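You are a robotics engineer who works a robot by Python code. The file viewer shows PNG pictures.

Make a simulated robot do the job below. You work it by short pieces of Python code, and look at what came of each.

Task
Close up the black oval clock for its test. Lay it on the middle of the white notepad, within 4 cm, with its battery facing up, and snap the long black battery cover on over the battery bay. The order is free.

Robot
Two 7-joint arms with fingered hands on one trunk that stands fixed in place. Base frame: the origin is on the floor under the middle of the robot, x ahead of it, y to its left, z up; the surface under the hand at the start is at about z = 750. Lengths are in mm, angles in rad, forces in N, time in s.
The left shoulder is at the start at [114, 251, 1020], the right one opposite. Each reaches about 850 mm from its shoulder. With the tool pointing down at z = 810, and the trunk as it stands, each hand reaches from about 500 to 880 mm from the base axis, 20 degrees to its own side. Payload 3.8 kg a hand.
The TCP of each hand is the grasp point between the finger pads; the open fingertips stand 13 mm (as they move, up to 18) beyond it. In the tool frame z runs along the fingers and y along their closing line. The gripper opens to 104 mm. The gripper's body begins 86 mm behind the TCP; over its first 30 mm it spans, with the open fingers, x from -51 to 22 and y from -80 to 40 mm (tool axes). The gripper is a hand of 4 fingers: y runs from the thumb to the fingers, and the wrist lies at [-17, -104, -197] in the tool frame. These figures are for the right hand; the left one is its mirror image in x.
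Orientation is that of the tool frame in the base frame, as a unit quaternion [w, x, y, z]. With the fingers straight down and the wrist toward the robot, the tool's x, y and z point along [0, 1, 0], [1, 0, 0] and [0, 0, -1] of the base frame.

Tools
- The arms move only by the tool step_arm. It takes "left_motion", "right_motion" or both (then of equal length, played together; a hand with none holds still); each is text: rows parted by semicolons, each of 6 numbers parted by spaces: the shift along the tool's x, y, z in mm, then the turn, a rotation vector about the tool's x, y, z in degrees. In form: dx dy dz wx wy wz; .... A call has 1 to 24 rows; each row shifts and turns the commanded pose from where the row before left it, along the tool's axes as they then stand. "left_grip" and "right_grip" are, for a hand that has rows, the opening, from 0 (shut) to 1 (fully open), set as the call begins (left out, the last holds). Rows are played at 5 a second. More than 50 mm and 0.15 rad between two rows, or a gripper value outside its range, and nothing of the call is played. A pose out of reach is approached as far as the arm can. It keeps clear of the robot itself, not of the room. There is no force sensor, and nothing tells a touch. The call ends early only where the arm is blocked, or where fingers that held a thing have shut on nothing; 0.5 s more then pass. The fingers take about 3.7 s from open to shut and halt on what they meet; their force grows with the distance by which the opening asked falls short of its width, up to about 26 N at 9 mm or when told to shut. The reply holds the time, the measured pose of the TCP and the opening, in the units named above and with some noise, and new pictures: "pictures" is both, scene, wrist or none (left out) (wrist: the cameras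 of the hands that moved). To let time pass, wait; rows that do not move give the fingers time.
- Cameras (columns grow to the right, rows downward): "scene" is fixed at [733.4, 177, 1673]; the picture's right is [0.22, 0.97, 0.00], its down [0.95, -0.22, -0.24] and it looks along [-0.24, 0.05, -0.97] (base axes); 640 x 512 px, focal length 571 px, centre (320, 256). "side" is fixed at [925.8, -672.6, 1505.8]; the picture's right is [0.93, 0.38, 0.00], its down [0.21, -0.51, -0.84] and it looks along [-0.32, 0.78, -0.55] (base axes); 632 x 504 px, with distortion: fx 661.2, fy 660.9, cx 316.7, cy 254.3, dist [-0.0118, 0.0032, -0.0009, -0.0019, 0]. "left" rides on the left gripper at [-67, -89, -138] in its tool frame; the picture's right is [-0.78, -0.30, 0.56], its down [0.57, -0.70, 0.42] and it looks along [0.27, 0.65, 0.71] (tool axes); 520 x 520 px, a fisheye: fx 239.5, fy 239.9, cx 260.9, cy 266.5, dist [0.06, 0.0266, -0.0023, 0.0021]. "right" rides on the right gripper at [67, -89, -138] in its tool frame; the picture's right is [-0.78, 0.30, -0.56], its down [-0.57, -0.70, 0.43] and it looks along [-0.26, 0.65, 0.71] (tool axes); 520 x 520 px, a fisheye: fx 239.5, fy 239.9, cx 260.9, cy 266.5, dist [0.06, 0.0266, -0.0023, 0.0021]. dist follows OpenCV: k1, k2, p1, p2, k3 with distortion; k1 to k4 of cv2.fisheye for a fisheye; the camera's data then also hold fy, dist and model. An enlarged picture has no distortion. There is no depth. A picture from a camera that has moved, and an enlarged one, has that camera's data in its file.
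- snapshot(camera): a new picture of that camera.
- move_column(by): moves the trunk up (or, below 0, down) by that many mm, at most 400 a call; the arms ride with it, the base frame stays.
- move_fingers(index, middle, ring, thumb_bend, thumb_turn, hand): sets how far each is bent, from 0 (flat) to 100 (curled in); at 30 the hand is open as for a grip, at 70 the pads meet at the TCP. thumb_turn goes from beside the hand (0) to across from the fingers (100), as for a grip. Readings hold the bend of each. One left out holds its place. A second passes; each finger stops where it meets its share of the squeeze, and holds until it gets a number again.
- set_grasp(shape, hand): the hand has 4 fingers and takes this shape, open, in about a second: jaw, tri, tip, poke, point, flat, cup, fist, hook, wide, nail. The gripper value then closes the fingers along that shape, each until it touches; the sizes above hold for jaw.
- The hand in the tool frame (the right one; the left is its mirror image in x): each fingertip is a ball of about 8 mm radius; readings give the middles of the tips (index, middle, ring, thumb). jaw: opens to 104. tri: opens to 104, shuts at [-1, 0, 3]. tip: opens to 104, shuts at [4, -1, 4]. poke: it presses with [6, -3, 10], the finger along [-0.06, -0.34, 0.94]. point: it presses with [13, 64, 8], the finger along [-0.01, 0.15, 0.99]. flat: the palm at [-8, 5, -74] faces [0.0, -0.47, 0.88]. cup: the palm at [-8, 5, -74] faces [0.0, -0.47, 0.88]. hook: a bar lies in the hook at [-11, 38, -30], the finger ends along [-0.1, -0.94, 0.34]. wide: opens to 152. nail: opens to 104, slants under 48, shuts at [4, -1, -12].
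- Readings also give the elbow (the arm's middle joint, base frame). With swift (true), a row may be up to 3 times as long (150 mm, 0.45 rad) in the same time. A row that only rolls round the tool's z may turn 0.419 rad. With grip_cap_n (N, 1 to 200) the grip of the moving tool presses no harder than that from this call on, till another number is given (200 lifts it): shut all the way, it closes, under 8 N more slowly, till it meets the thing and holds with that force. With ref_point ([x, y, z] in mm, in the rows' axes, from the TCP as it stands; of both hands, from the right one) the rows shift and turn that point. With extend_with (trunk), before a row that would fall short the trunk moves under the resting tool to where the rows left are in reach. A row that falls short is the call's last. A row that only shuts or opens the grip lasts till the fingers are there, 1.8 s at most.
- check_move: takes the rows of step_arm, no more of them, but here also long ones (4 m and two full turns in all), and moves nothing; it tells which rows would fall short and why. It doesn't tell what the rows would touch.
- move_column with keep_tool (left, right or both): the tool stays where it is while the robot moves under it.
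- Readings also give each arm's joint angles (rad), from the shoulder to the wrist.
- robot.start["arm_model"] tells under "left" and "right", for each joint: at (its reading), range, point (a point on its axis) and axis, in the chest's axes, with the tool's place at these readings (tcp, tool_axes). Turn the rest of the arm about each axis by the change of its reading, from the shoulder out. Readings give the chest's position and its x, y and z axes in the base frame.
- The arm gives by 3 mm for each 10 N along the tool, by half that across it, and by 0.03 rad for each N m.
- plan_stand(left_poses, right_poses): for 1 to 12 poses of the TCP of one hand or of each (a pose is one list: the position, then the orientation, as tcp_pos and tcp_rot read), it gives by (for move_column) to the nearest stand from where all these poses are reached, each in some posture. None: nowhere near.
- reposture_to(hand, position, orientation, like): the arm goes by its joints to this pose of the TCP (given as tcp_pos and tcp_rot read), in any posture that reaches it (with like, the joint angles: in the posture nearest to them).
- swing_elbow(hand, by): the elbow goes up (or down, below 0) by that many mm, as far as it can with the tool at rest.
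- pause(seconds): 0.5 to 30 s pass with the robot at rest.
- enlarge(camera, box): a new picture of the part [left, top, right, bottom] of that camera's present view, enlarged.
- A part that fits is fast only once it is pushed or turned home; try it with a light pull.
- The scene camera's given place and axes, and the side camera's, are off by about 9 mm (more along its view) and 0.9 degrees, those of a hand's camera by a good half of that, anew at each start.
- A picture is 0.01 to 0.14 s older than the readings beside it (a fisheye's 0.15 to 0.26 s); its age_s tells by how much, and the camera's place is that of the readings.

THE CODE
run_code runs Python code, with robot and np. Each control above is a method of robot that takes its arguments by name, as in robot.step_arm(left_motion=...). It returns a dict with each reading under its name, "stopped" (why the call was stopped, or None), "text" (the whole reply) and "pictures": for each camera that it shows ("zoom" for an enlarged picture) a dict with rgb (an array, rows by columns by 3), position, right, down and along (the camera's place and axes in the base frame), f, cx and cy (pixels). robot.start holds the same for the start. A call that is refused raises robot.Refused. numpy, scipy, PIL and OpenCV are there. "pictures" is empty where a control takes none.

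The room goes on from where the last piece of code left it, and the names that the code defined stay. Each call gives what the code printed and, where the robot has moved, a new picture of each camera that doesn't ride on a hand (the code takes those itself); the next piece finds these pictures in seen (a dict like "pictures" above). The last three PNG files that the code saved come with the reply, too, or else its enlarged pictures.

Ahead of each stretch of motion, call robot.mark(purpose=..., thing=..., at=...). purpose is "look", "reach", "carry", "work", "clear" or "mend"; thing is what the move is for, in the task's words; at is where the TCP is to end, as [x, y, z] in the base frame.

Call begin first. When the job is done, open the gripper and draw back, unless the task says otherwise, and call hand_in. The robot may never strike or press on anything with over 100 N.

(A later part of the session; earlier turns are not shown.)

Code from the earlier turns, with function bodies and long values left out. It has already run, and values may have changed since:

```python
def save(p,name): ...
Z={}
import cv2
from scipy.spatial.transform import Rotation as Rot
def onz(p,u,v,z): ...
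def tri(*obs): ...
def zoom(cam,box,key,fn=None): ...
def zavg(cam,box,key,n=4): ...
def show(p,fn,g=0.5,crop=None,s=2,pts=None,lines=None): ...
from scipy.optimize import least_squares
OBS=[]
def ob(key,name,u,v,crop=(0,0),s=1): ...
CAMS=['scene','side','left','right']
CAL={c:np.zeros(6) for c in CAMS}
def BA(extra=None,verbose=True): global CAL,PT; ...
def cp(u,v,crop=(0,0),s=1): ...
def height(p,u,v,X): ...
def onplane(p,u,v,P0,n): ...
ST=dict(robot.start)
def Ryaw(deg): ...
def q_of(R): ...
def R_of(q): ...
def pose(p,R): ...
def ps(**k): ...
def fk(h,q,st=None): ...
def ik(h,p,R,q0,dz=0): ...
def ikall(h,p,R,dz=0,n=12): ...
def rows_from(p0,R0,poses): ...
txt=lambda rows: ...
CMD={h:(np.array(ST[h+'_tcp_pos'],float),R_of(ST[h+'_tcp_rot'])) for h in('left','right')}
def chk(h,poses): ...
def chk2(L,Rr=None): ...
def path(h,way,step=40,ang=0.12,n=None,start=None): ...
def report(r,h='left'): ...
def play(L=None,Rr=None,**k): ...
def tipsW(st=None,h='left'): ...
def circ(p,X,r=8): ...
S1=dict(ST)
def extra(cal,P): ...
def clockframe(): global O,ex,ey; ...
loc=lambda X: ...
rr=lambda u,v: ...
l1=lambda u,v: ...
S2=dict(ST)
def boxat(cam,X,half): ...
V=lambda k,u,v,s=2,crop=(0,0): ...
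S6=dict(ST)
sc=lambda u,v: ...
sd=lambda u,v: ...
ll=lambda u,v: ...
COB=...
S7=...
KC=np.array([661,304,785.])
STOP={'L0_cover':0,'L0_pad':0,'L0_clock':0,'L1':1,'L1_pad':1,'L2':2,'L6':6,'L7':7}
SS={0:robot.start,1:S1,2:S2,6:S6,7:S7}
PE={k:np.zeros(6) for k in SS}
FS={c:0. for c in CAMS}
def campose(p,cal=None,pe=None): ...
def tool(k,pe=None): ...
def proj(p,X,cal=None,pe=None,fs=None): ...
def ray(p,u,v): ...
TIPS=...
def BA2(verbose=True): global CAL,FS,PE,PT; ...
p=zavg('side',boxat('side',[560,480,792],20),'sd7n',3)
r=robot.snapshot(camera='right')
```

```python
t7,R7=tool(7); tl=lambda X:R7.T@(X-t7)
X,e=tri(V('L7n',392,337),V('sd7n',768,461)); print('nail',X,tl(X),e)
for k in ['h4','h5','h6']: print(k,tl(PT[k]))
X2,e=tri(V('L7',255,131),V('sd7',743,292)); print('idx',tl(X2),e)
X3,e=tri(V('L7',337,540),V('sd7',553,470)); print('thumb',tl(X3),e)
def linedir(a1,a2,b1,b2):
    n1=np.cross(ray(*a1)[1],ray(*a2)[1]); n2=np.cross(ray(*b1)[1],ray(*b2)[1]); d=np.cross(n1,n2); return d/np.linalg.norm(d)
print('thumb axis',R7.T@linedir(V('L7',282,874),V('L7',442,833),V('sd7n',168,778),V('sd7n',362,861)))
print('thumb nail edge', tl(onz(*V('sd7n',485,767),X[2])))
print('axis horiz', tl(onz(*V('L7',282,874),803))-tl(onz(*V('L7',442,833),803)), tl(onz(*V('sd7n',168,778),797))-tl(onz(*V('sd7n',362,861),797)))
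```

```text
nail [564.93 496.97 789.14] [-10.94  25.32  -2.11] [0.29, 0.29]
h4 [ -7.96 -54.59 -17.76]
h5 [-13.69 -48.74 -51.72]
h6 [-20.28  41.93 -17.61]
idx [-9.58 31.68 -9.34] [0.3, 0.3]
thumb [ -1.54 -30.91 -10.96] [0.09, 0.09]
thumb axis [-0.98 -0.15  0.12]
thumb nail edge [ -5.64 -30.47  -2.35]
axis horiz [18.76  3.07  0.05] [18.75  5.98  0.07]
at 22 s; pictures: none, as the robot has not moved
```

```python
CV=np.mean([PT[k] for k in COB],0); Rg=Ryaw(97.5)
Tg=CV-Rg@np.array([-5.7,-0.3,0]); Tg[2]=757.4
Tc=Tg-(t7-CMD['left'][0])+[0,0,-0.7]; print(Tg,Tc)
L=[(0.5*(Tc+CMD['left'][0])+[0,0,4],Ryaw(94)),(Tc+[0,0,9],Rg),(Tc+[0,0,3],Rg),(Tc,Rg)]
c=chk2(L+[(Tc+[0,0,25],Rg),([600,400,825],Ryaw(60)),([655,305,815],Ryaw(23))]); print(c)
def stop(k,box=[205,245,385,425],n=2):
    SS[k]=dict(ST); PE[k]=np.zeros(6); p=zavg('left',box,'L%d'%k,n); p['stop']=k; return p
if c.startswith('every'):
    robot.mark(purpose='reach',thing='long black battery cover',at=[float(v) for v in Tg])
    r=play(L)
    p=stop(8); show(p,'a.png',0.6,None,2,lines=[circ(p,X) for X in tipsW()],pts=proj(p,[PT[k] for k in COB]))
    p=zavg('side',boxat('side',CV+[0,0,8],28),'sd8',2); show(p,'b.png',0.6,None,2,pts=proj(p,[PT[k] for k in COB]))
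```

```text
[554.42 469.3  757.4 ] [555.28 468.46 754.76]
every row is in reach

stopped None | t 23.5 | pos [553.8 469.  757.3] err [-1.48  0.54  2.54] roterr [0.   0.   0.07] gap 46.1
  q [1.491, 1.052, -1.312, 1.709, 0.908, -1.988, 2.239] elbow [293.1, 516.8, 965.3] bend [62.0, 93.0, 95.0, 40.0, 100.0] chest [98.4, 0.5, 1023.8]
  tips [[-10.2, 29.7, -12.1], [10.7, -3.8, -45.3], [30.8, -6.6, -53.9], [-1.7, -30.9, -12.5]]
at 23 s; pictures: scene, side, a.png, b.png
```

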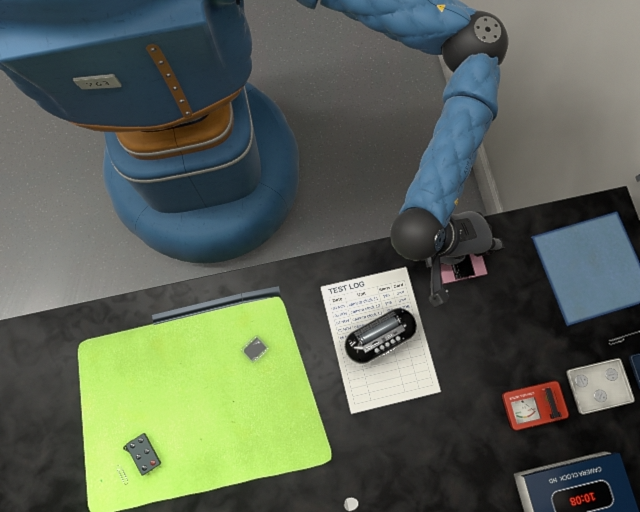

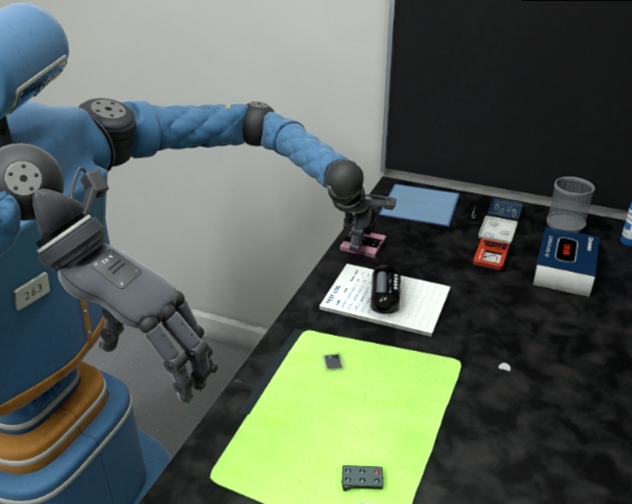

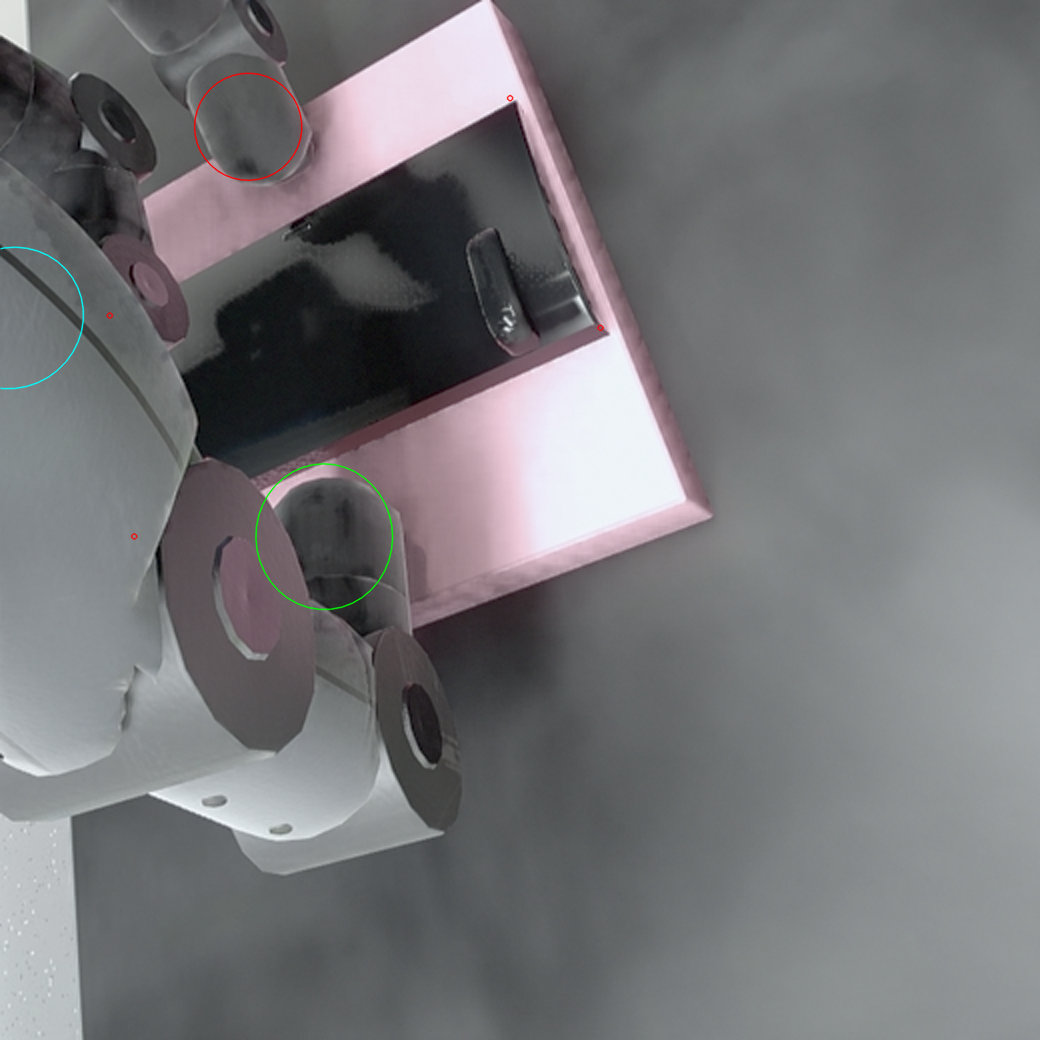

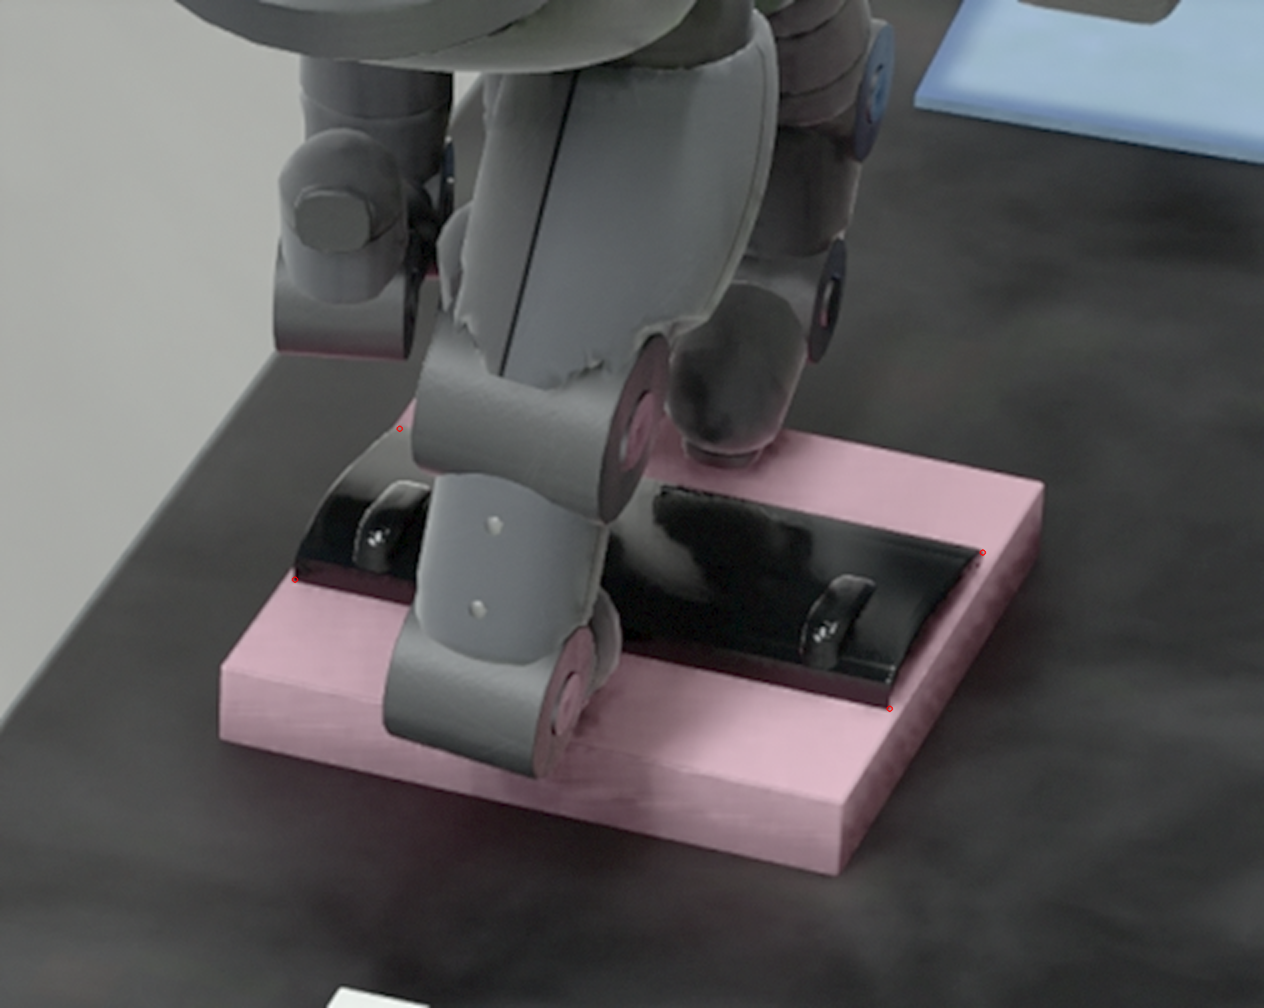

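```python
NAIL=tl(X); H4=tl(PT['h4']); H5=tl(PT['h5']); H6=tl(PT['h6'])
def fitstop(k,world,hand=[]):
    def f(e):
        pe=dict(PE); pe[k]=e; r=[]
        for Xw,(p,u,v) in world: r+=list((proj(p,Xw,None,pe)-[u,v])/0.7)
        t,R=tool(k,pe)
        for Xt,(p,u,v) in hand: r+=list((proj(p,t+R@Xt)-[u,v])/0.8)
        return np.array(r+list(e[:3]/1.2)+list(e[3:]/np.radians(0.2)))
    s=least_squares(f,np.zeros(6),x_scale='jac'); PE[k]=s.x; print('stop',k,s.x[:3],np.degrees(s.x[3:]),'res',s.fun); return tool(k)
t8,R8=fitstop(8,[(PT['far_notch'],V('L8',517,102)),(PT['far_feet'],V('L8',610,333)),(PT['kD'],V('L8',687,500)),(PT['kC'],V('L8',488,-1))],[(NAIL,V('sd8',722,466)),(H6,V('sd8',827,301)),(H4,V('sd8',568,703))])
print(t8,t8-CMD['left'][0],'nail',t8+R8@NAIL,'cover centre in tool',R8.T@(CV-t8))
a=Z['L7']['avg'];b=Z['L8']['avg']
def shift(a,b,box):
    x0,y0,x1,y1=box; g=lambda im:cv2.magnitude(cv2.Sobel(im.mean(2).astype(np.float32),5,1,0),cv2.Sobel(im.mean(2).astype(np.float32),5,0,1))
    return cv2.phaseCorrelate(g(a)[y0:y1,x0:x1],g(b)[y0:y1,x0:x1])
print(shift(a,b,[60,0,150,50]),shift(a,b,[90,380,170,430]))
```

```text
stop 8 [-0.56  1.25 -0.19] [-0.03  0.06  0.06] res [-1.2   0.14 -2.07  1.17 -1.48  1.59 -0.92 -0.46 -2.54  0.88  0.19 -2.23 -4.02 -1.03 -0.47  1.04 -0.16 -0.14  0.32  0.31]
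[553.24 470.25 757.11] [-2.04  1.79  2.35] nail [560.72 496.8  759.19] cover centre in tool [-6.74 -1.41 -3.69]
((0.16667041375401226, -0.09814919735740801), 0.822824092441135) ((-0.05660998004150031, 0.06338146860577609), 0.7795461316108704)
at 23 s; pictures: none, as the robot has not moved
```

```python
Tc2=Tc+[0,0,-0.6]
r=play([(Tc2,Rg),(Tc2,Rg)],left_grip=0.0,grip_cap_n=5)
p=stop(9); show(p,'a.png',0.6,None,2,lines=[circ(p,X) for X in tipsW()],pts=proj(p,[PT[k] for k in COB]))
p=zavg('side',boxat('side',CV+[0,0,8],28),'sd9',2); show(p,'b.png',0.6,None,2,pts=proj(p,[PT[k] for k in COB]))
```

```text
stopped None | t 25.2 | pos [554.2 468.1 756.4] err [-1.08 -0.36  2.24] roterr [0.   0.   0.07] gap 28.1
  q [1.489, 1.052, -1.312, 1.71, 0.908, -1.99, 2.241] elbow [293.1, 516.8, 965.3] bend [71.0, 97.0, 99.0, 50.0, 100.0] chest [98.3, 0.3, 1023.8]
  tips [[-9.5, 20.6, -11.4], [10.5, -3.9, -52.0], [29.6, -6.7, -59.9], [-0.1, -23.7, -12.9]]
at 25 s; pictures: scene, side, a.png, b.png
```

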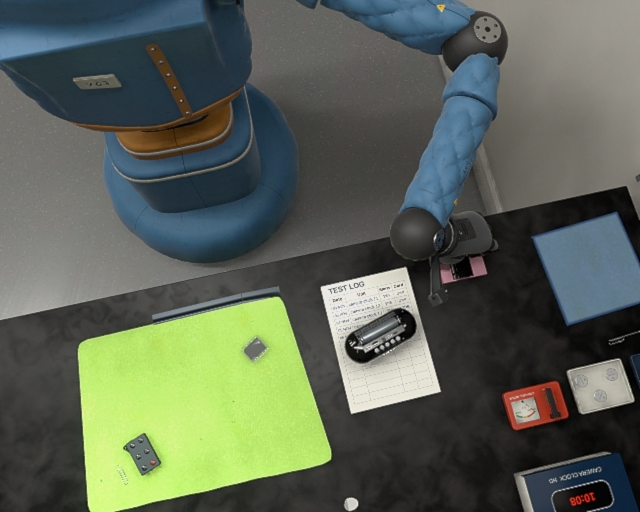

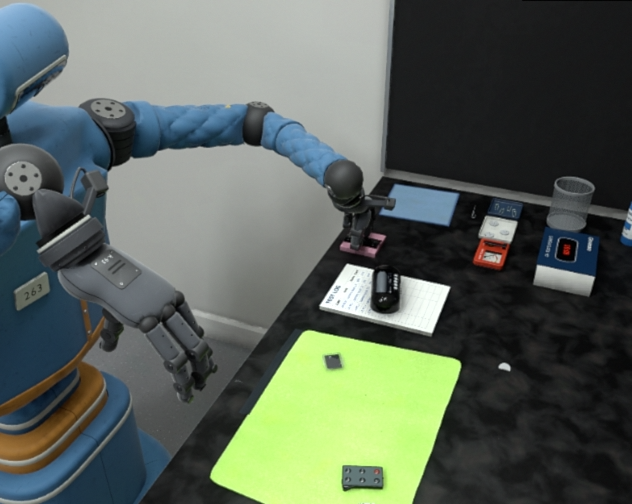

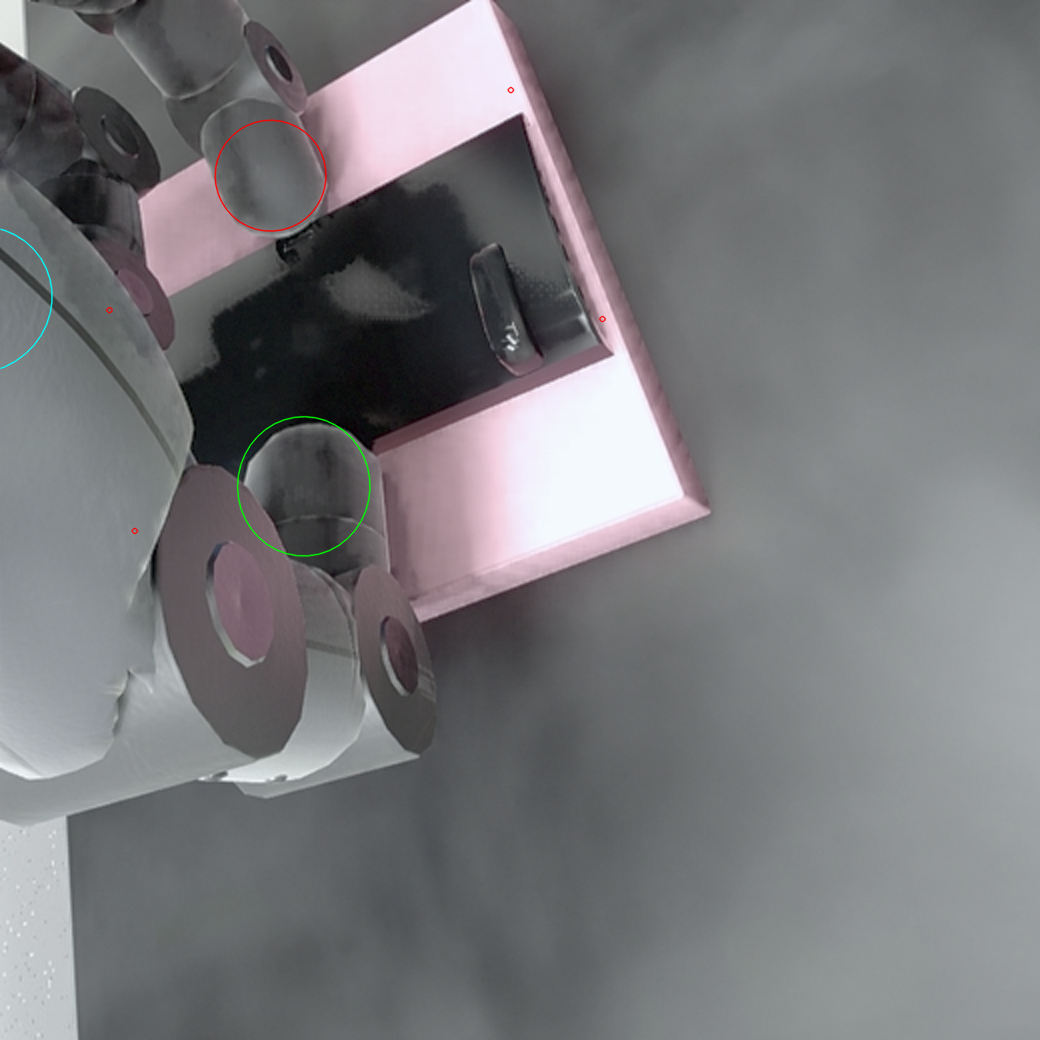

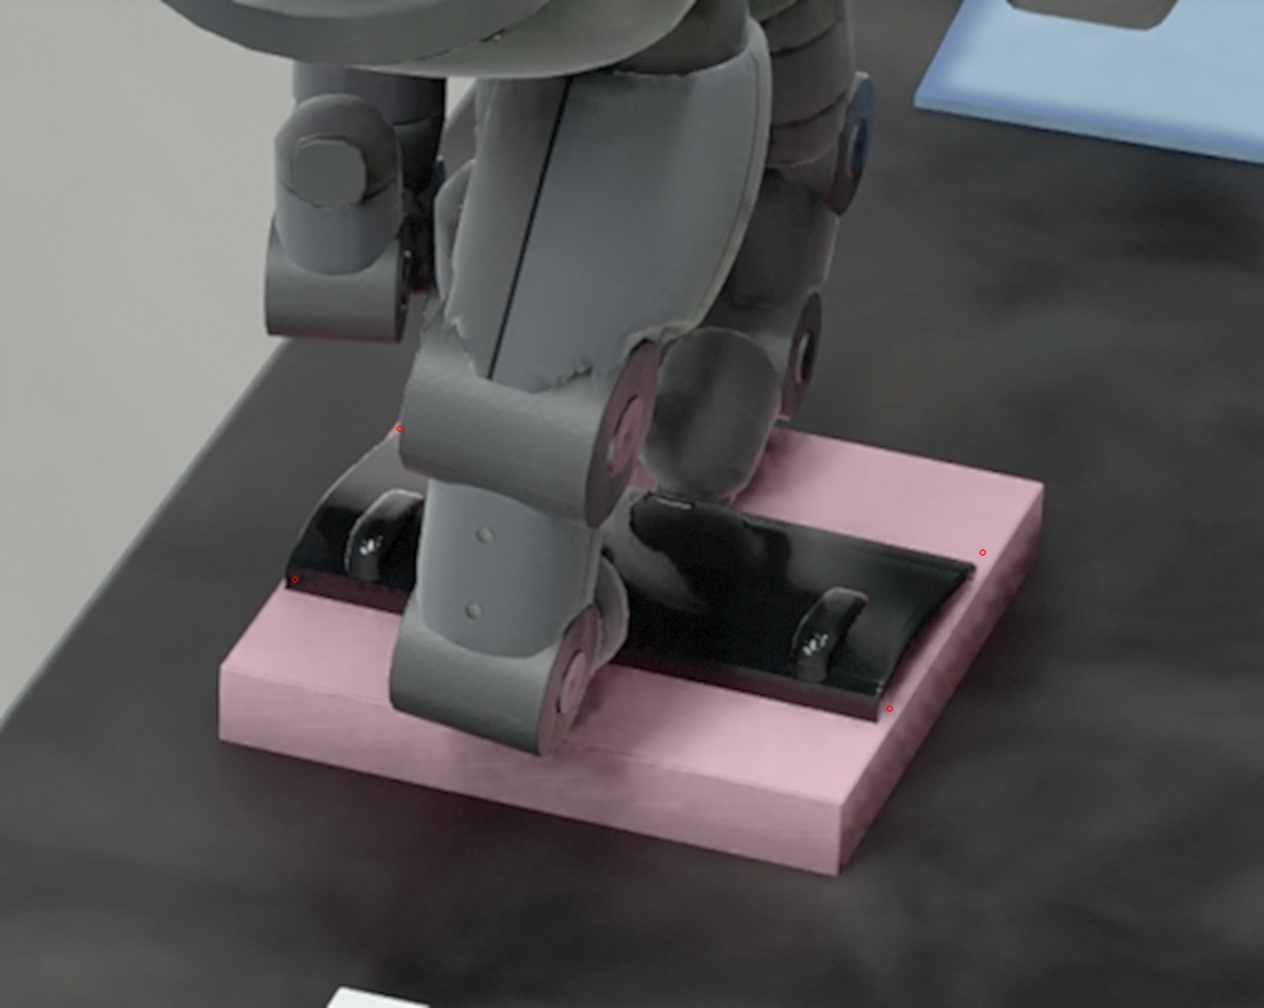

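```python
robot.mark(purpose='carry',thing='long black battery cover',at=[655,310,790])
r=play([(Tc2+[0,0,8],Rg),(Tc2+[0,0,16],Rg),(Tc2+[0,0,24],Ryaw(95))])
p=stop(10); show(p,'a.png',0.6,None,2,lines=[circ(p,X) for X in tipsW()])
p=zavg('side',boxat('side',CV+[0,0,22],28),'sd10',2); show(p,'b.png',0.6,None,2)
p=zavg('scene',boxat('scene',CV+[10,0,22],36),'sc10',2); show(p,'c.png',0.6,None,2)
```

```text
stopped None | t 26.3 | pos [552.7 469.5 780.3] err [-2.58  1.04  2.14] roterr [-0.11 -0.12  0.16] gap 28.0
  q [1.593, 1.082, -1.388, 1.745, 0.951, -1.984, 2.206] elbow [290.3, 523.3, 980.3] bend [71.0, 99.0, 100.0, 50.0, 100.0] chest [98.6, 0.7, 1023.9]
  tips [[-9.5, 20.6, -11.4], [10.9, -3.0, -55.0], [29.6, -5.6, -62.1], [-0.1, -23.7, -12.9]]
at 26 s; pictures: scene, side, a.png, b.png, c.png
```

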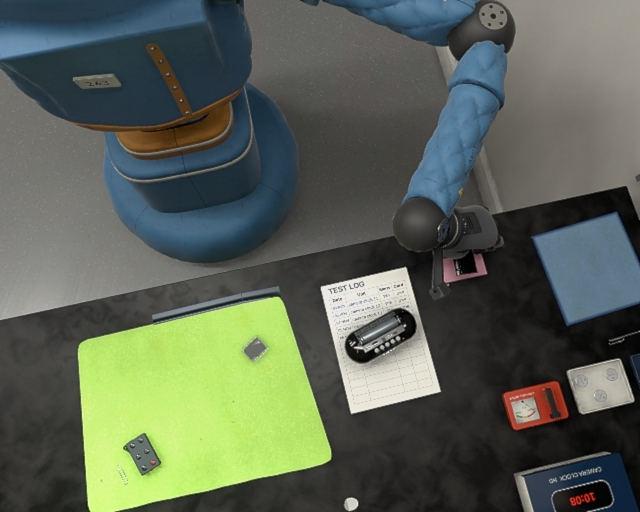

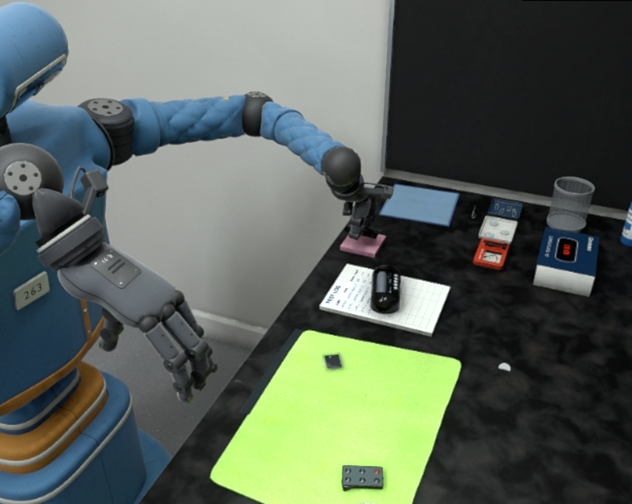

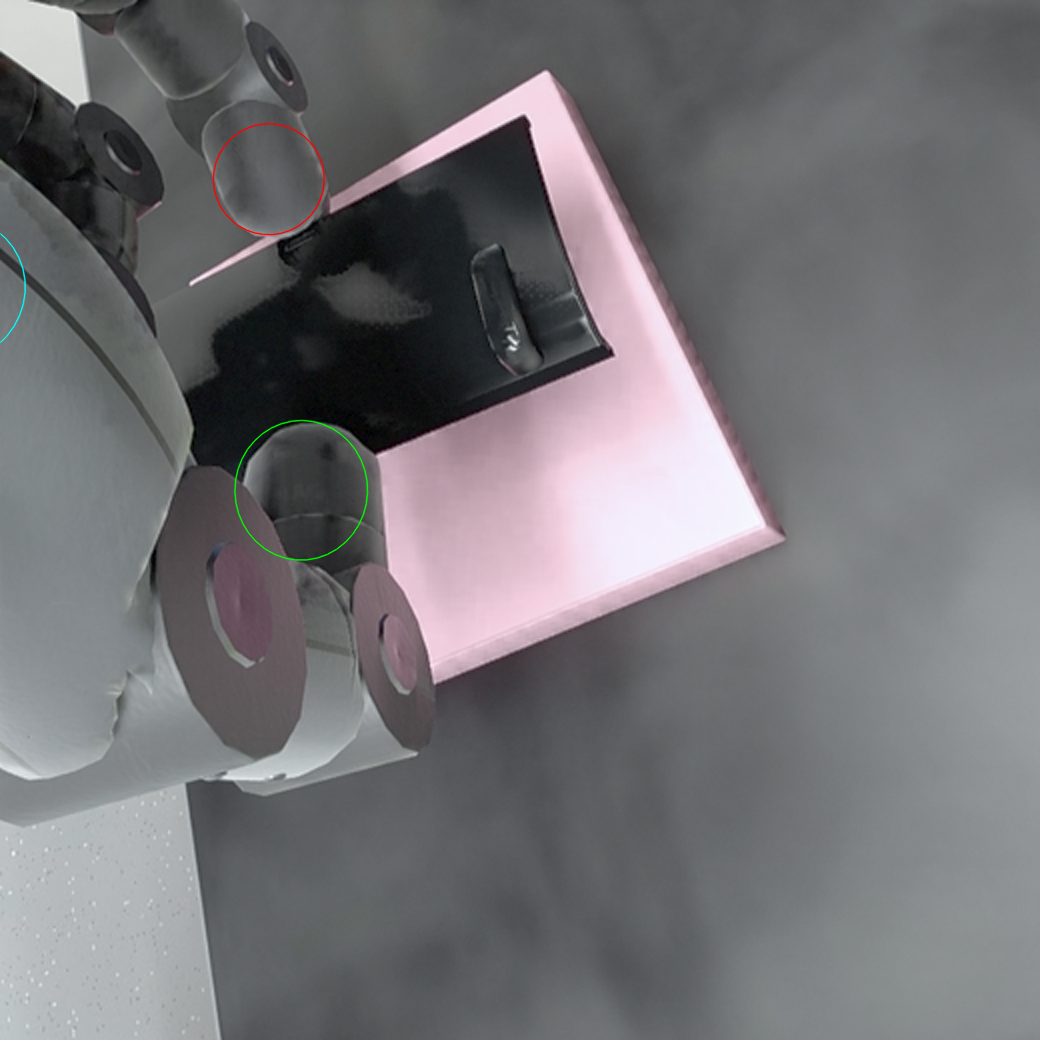

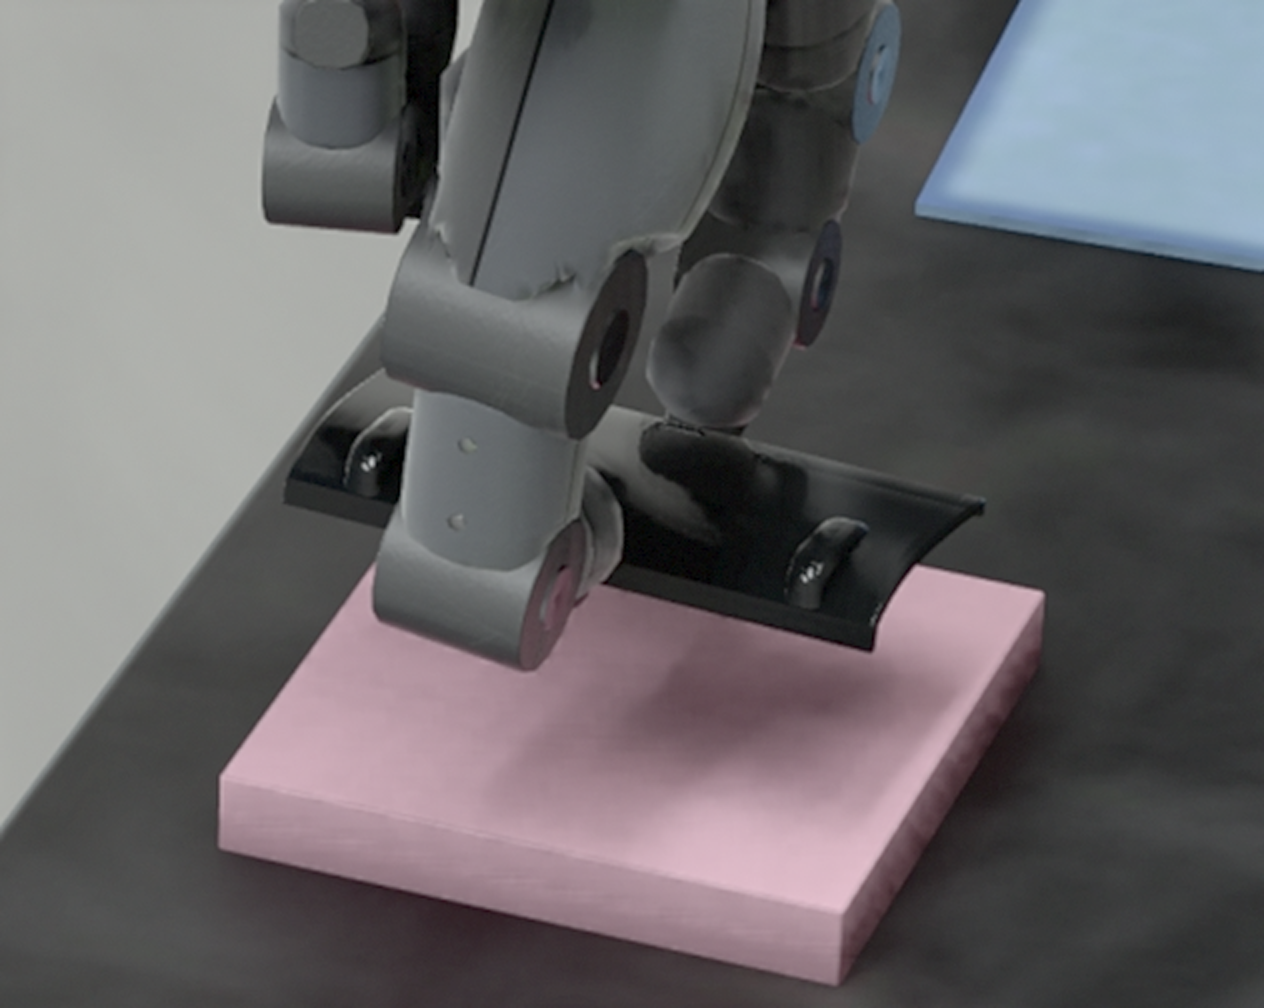

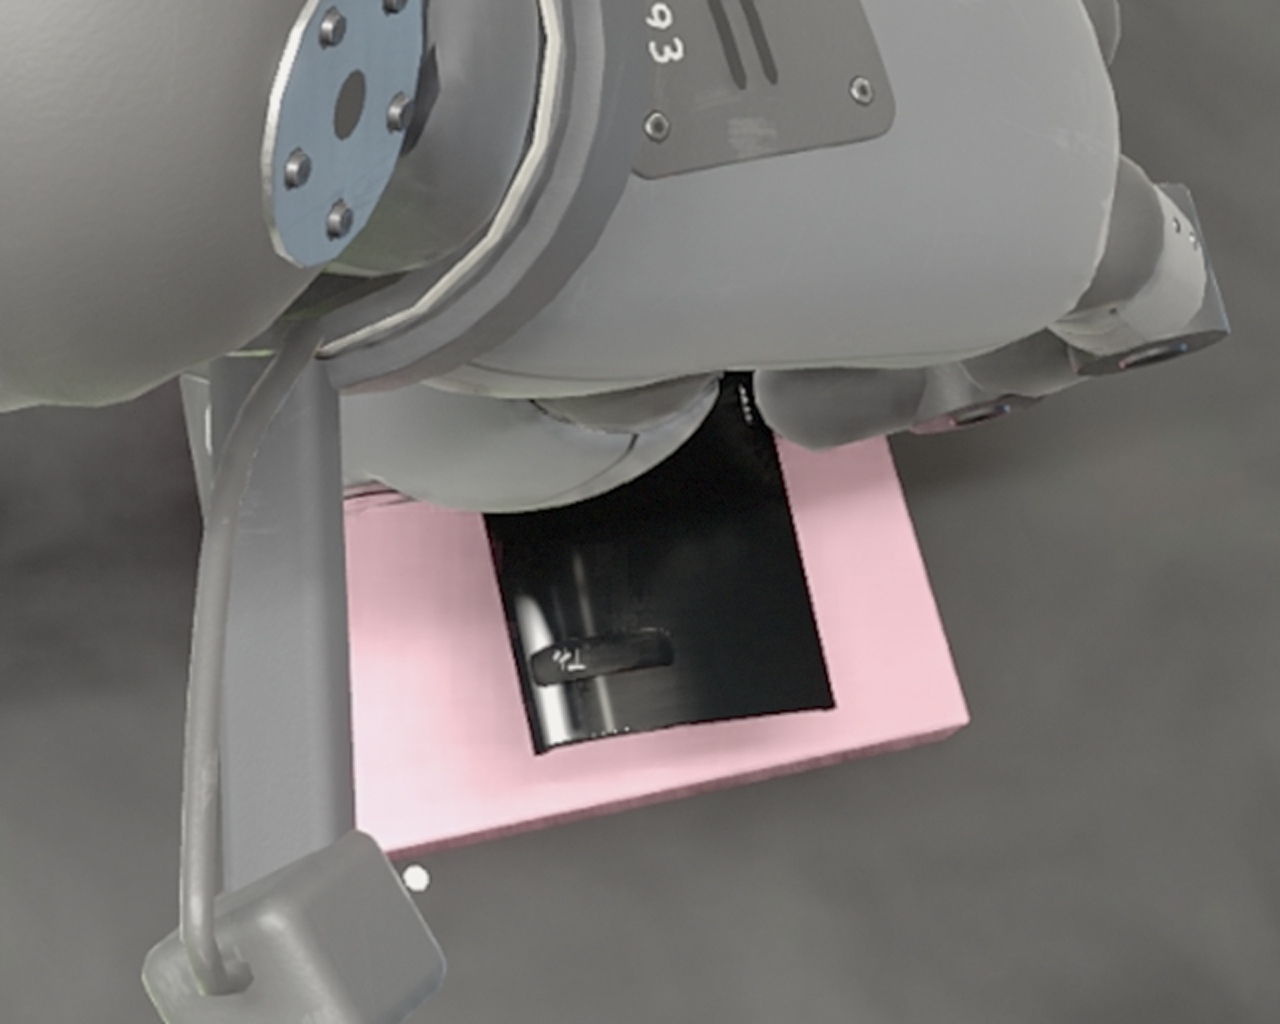

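```python
t10,R10=fitstop(10,[(PT['kD'],V('L10',764,524)),(PT['kC'],V('L10',546,70)),(PT['kB'],V('L10',188,284))])
ff=tri(V('L10',614,354),V('sd10',873,651),V('sc10',536,755)); fn=tri(V('L10',524,115),V('sd10',986,501),V('sc10',835,706)); print(ff,fn)
CM=dict(far_feet=np.array([-36.65,-17.45,0]),far_notch=np.array([-36.65,17.45,-1.3]),near_feet=np.array([36.65,-17.45,0]),near_notch=np.array([36.65,17.45,-1.3]))
def fitcover(obs,t0,R0,lines=[]):
    def f(e):
        R=cv2.Rodrigues(e[3:])[0]@R0; r=[]
        for n,(p,u,v) in obs: r+=list(proj(p,t0+e[:3]+R@CM[n])-[u,v])
        for (n1,n2),(p,u,v) in lines:
            a=proj(p,t0+e[:3]+R@CM[n1]); b=proj(p,t0+e[:3]+R@CM[n2]); d=(b-a)/np.linalg.norm(b-a); r.append(d[0]*(v-a[1])-d[1]*(u-a[0]))
        return np.array(r+list(e[3:]/0.1))
    s=least_squares(f,np.zeros(6),x_scale='jac'); print('res',s.fun); return t0+s.x[:3],cv2.Rodrigues(s.x[3:])[0]@R0
tc,Rc=fitcover([('far_feet',V('L10',614,354)),('far_feet',V('sd10',873,651)),('far_feet',V('sc10',536,755)),('far_notch',V('L10',524,115)),('far_notch',V('sd10',986,501)),('far_notch',V('sc10',835,706)),('near_feet',V('sd10',284,503))],CV+[0,0,22],Ryaw(87),[(('far_notch','near_notch'),V('L10',195,286)),(('far_feet','near_feet'),V('L10',380,455))])
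tH=R10.T@(tc-t10); RH=R10.T@Rc; print('cover',tc,'in tool',tH,np.degrees(Rot.from_matrix(RH).as_rotvec()))
# clock frame now
ex=PT['n1']-PT['n5']; ex[2]=0; ex/=np.linalg.norm(ex); ey=np.cross(ex,[0,0,1.]); O=PT['n3']-17.5*ey; print(O,np.degrees(np.arctan2(ey[1],ey[0])))
loc=lambda X:np.array([(X-O)@ex,(X-O)@ey,X[2]])
for nm,o in dict(lowm=[V('scK',258,470),V('L6',541,400)],lowp=[V('scK',827,158),V('sdK',444,291),V('L6',262,528)],topm=[V('scK',417,746),V('sdK',733,611),V('L6',463,265)],topp=[V('scK',990,428),V('sdK',741,243)]).items():
    X,e=tri(*o); print(nm,X,loc(X),e)
print('near'); 
for uv in [(420,630),(432,619),(450,610),(500,600),(560,598),(640,601),(733,611)]: print(loc(onplane(*V('sdK',*uv),O-36.9*ex,ex)))
print('far')
for uv in [(444,291),(465,290),(490,290),(445,265),(470,248),(500,239),(560,233),(600,234),(680,239),(741,243),(700,289)]: print(loc(onplane(*V('sdK',*uv),O+36.9*ex,ex)))
show(Z['sdK'],'a.png',0.4,(195,80,400,190),6); show(Z['sdK'],'b.png',0.4,(185,270,390,380),6); show(Z['L5'],'c.png',0.4,(130,115,280,265),7)
```

```text
stop 10 [ 0.57  1.32 -0.02] [ 0.05 -0.03 -0.02] res [ 0.31  0.16 -0.9   0.24  0.57 -0.74  0.47  1.1  -0.02  0.24 -0.15 -0.1 ]
(array([594.57, 449.  , 783.95]), [0.43, 0.12, 0.32]) (array([596.75, 483.95, 784.97]), [0.39, 0.08, 0.35])
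res [-1.6   0.41  0.53  0.38 -0.15  1.64 -1.85  0.76 -0.66  0.06 -0.46  1.04  0.89  0.21 -0.03 -1.02 -0.05  0.07 -0.05]
cover [559.03 468.46 784.14] in tool [-5.54 -2.87 -3.85] [0.21 0.56 8.42]
[660.48 305.32 791.04] 16.229812959117375
lowm [648.21 262.97 788.36] [-37.23 -23.62 788.36] [0.35, 0.35]
lowp [627.96 334.95 783.14] [ 37.53 -22.94 783.14] [0.42, 0.8, 1.08]
topm [681.78 273.2  791.52] [-36.8   11.48 791.52] [0.15, 0.35, 0.26]
topp [661.71 343.42 793.02] [ 36.24  11.83 793.02] [0.15, 0.15]
near
[-36.9  -23.73 786.19]
[-36.9  -22.43 787.86]
[-36.9  -20.44 789.31]
[-36.9  -14.8  791.19]
[-36.9   -7.98 792.02]
[-36.9    1.14 792.33]
[-36.9   11.79 791.77]
far
[ 36.9  -23.51 782.89]
[ 36.9  -20.98 783.22]
[ 36.9  -17.97 783.45]
[ 36.9  -23.57 786.7 ]
[ 36.9  -20.68 789.41]
[ 36.9  -17.15 791.  ]
[ 36.9  -10.   792.41]
[ 36.9   -5.21 792.62]
[ 36.9    4.39 792.61]
[ 36.9   11.71 792.58]
[ 36.9    7.23 785.51]
at 26 s; pictures: a.png, b.png, c.png
```

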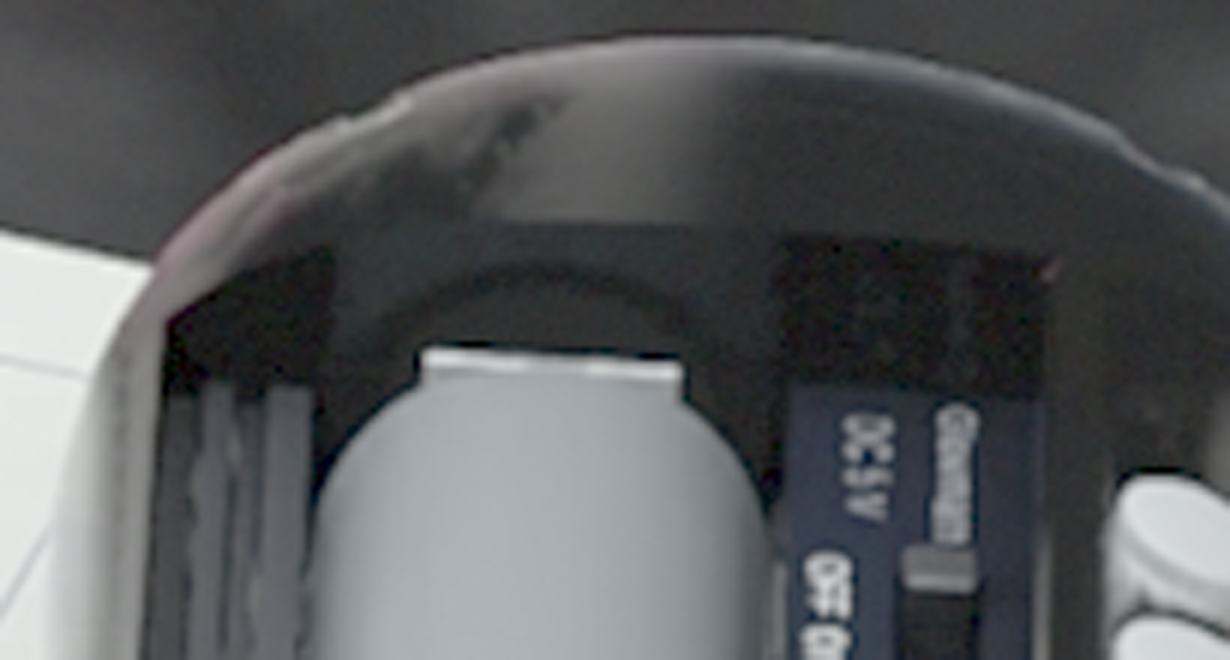

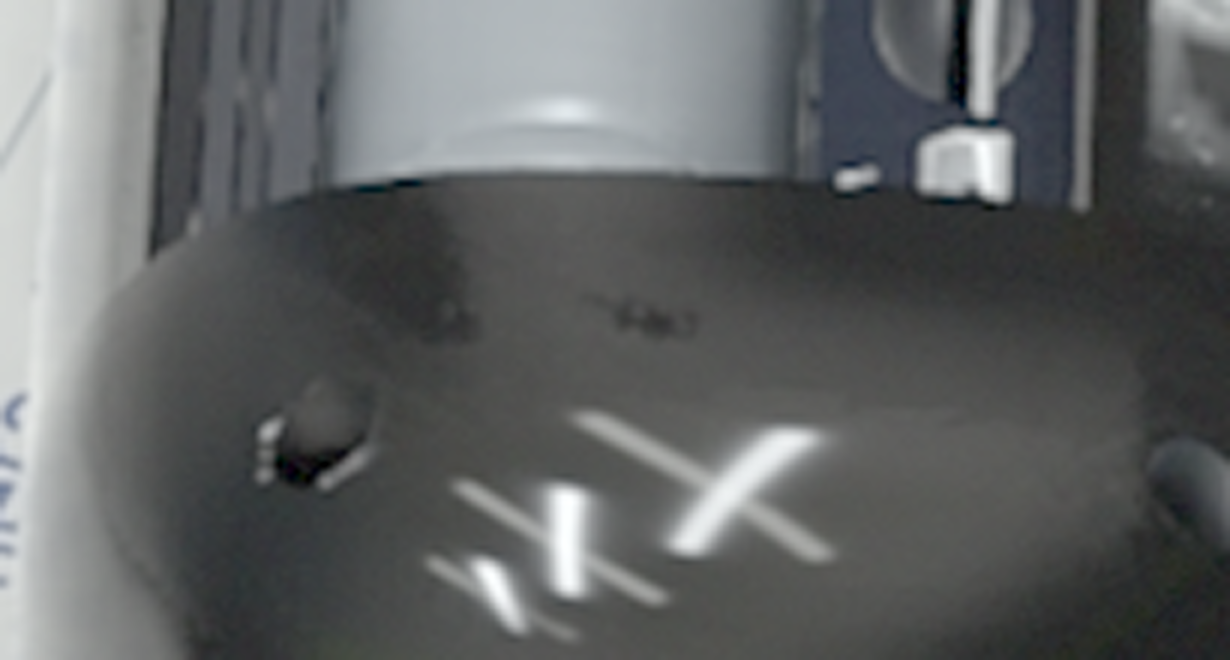

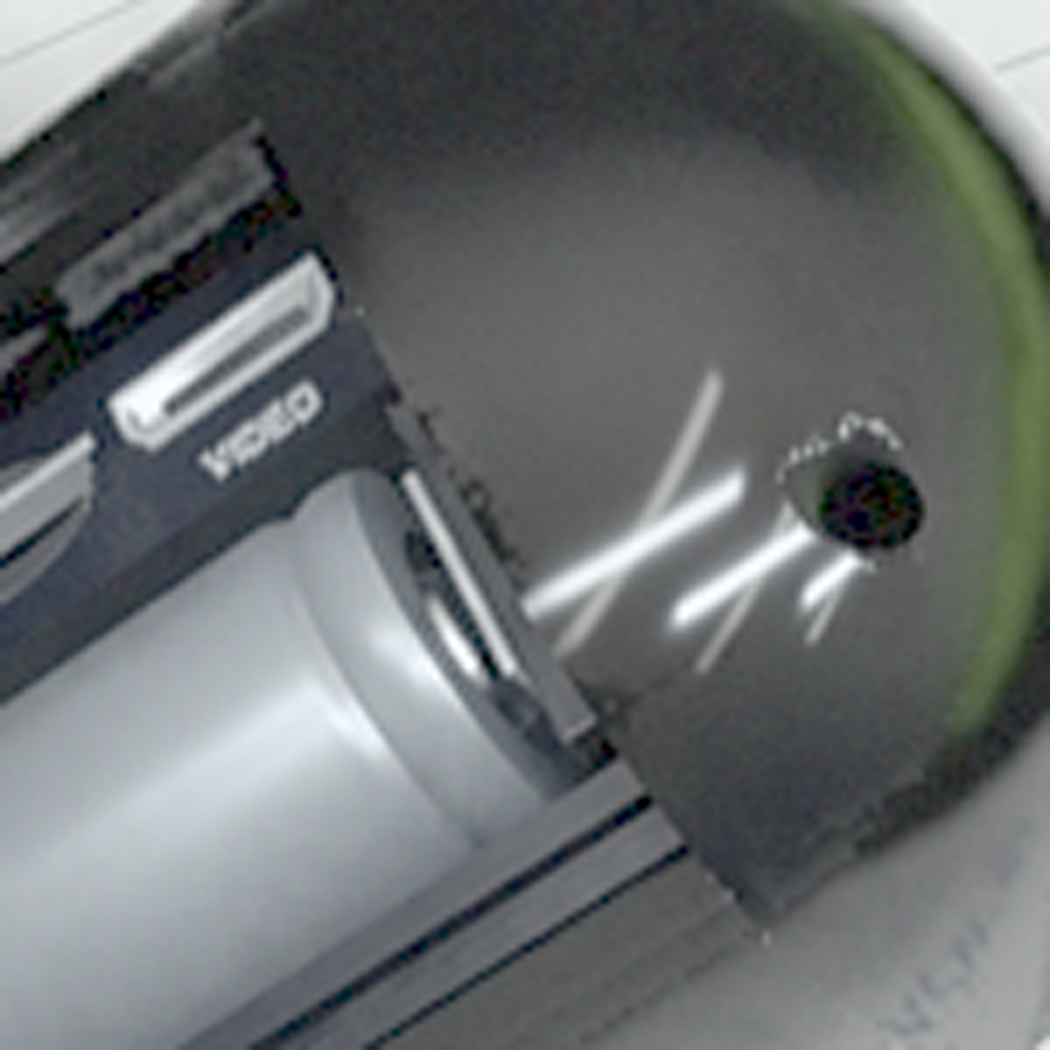

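```python
YK=np.degrees(np.arctan2(ey[1],ey[0]))
Rx=lambda d:Rot.from_euler('x',d,degrees=True).as_matrix()
RcT=Ryaw(YK)@Rx(-10.5); tcT=O-5.85*ey; tcT[2]=787.7
RtT=RcT@RH.T; ttT=tcT-RtT@tH; print(ttT,[loc(tcT+RcT@v) for v in CM.values()])
OFF=np.array([1.0,0.4,-0.7])
Hh=ttT+OFF+[0,0,9]
p0=CMD['left'][0]
L=path('left',[([575,440,806],Ryaw(78)@Rx(-3)),([625,360,820],Ryaw(45)@Rx(-8)),(Hh+[-2,3,14],RtT),(Hh,RtT)],step=22,ang=0.11)
print(len(L),[round(np.linalg.norm(r[:3])) for r in rows_from(*CMD['left'],L)],[float(round(np.linalg.norm(r[3:]),1)) for r in rows_from(*CMD['left'],L)])
print([round(min((t+R@(tH+RH@v))[2] for v in CM.values())) for t,R in L])
c=chk2(L); print(c)
def views(k,dz=0,n=3):
    p=stop(k,[215,235,375,395],n); show(p,'a.png',0.5,None,2)
    p=zavg('side',boxat('side',KC+[0,0,5+dz],30),'sd%d'%k,n); show(p,'b.png',0.5,None,2)
    p=zavg('scene',boxat('scene',KC+[5,-20,0],32),'sc%d'%k,n); show(p,'c.png',0.5,None,2)
if c.startswith('every'):
    robot.mark(purpose='carry',thing='long black battery cover',at=[float(v) for v in ttT+[0,0,2]])
    r=play(L); views(11)
```

```text
[655.83 310.08 784.24] [array([-36.65, -23.01, 784.52]), array([-36.65,  11.07, 792.16]), array([ 36.65, -23.01, 784.52]), array([ 36.65,  11.07, 792.16])]
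14 [8, 14, 15, 15, 16, 17, 18, 18, 17, 17, 19, 16, 11, 12] [3.0, 5.1, 6.0, 5.9, 6.0, 6.0, 6.0, 6.0, 5.9, 6.8, 7.8, 5.8, 1.3, 0.0]
[788, 797, 805, 810, 813, 816, 818, 820, 820, 819, 816, 811, 804, 793]
every row is in reach

stopped None | t 29.5 | pos [656.4 309.9 794.6] err [-0.43 -0.58  2.06] roterr [-0.09 -0.05 -0.17] gap 28.0
  q [1.642, 0.963, -1.497, 1.913, 0.621, -1.374, 1.494] elbow [318.7, 497.5, 985.6] bend [71.0, 99.0, 100.0, 50.0, 100.0] chest [98.3, 0.1, 1024.8]
  tips [[-9.5, 20.6, -11.4], [10.9, -3.0, -55.0], [29.6, -5.6, -62.1], [-0.1, -23.7, -12.9]]
at 29 s; pictures: scene, side, a.png, b.png, c.png
```

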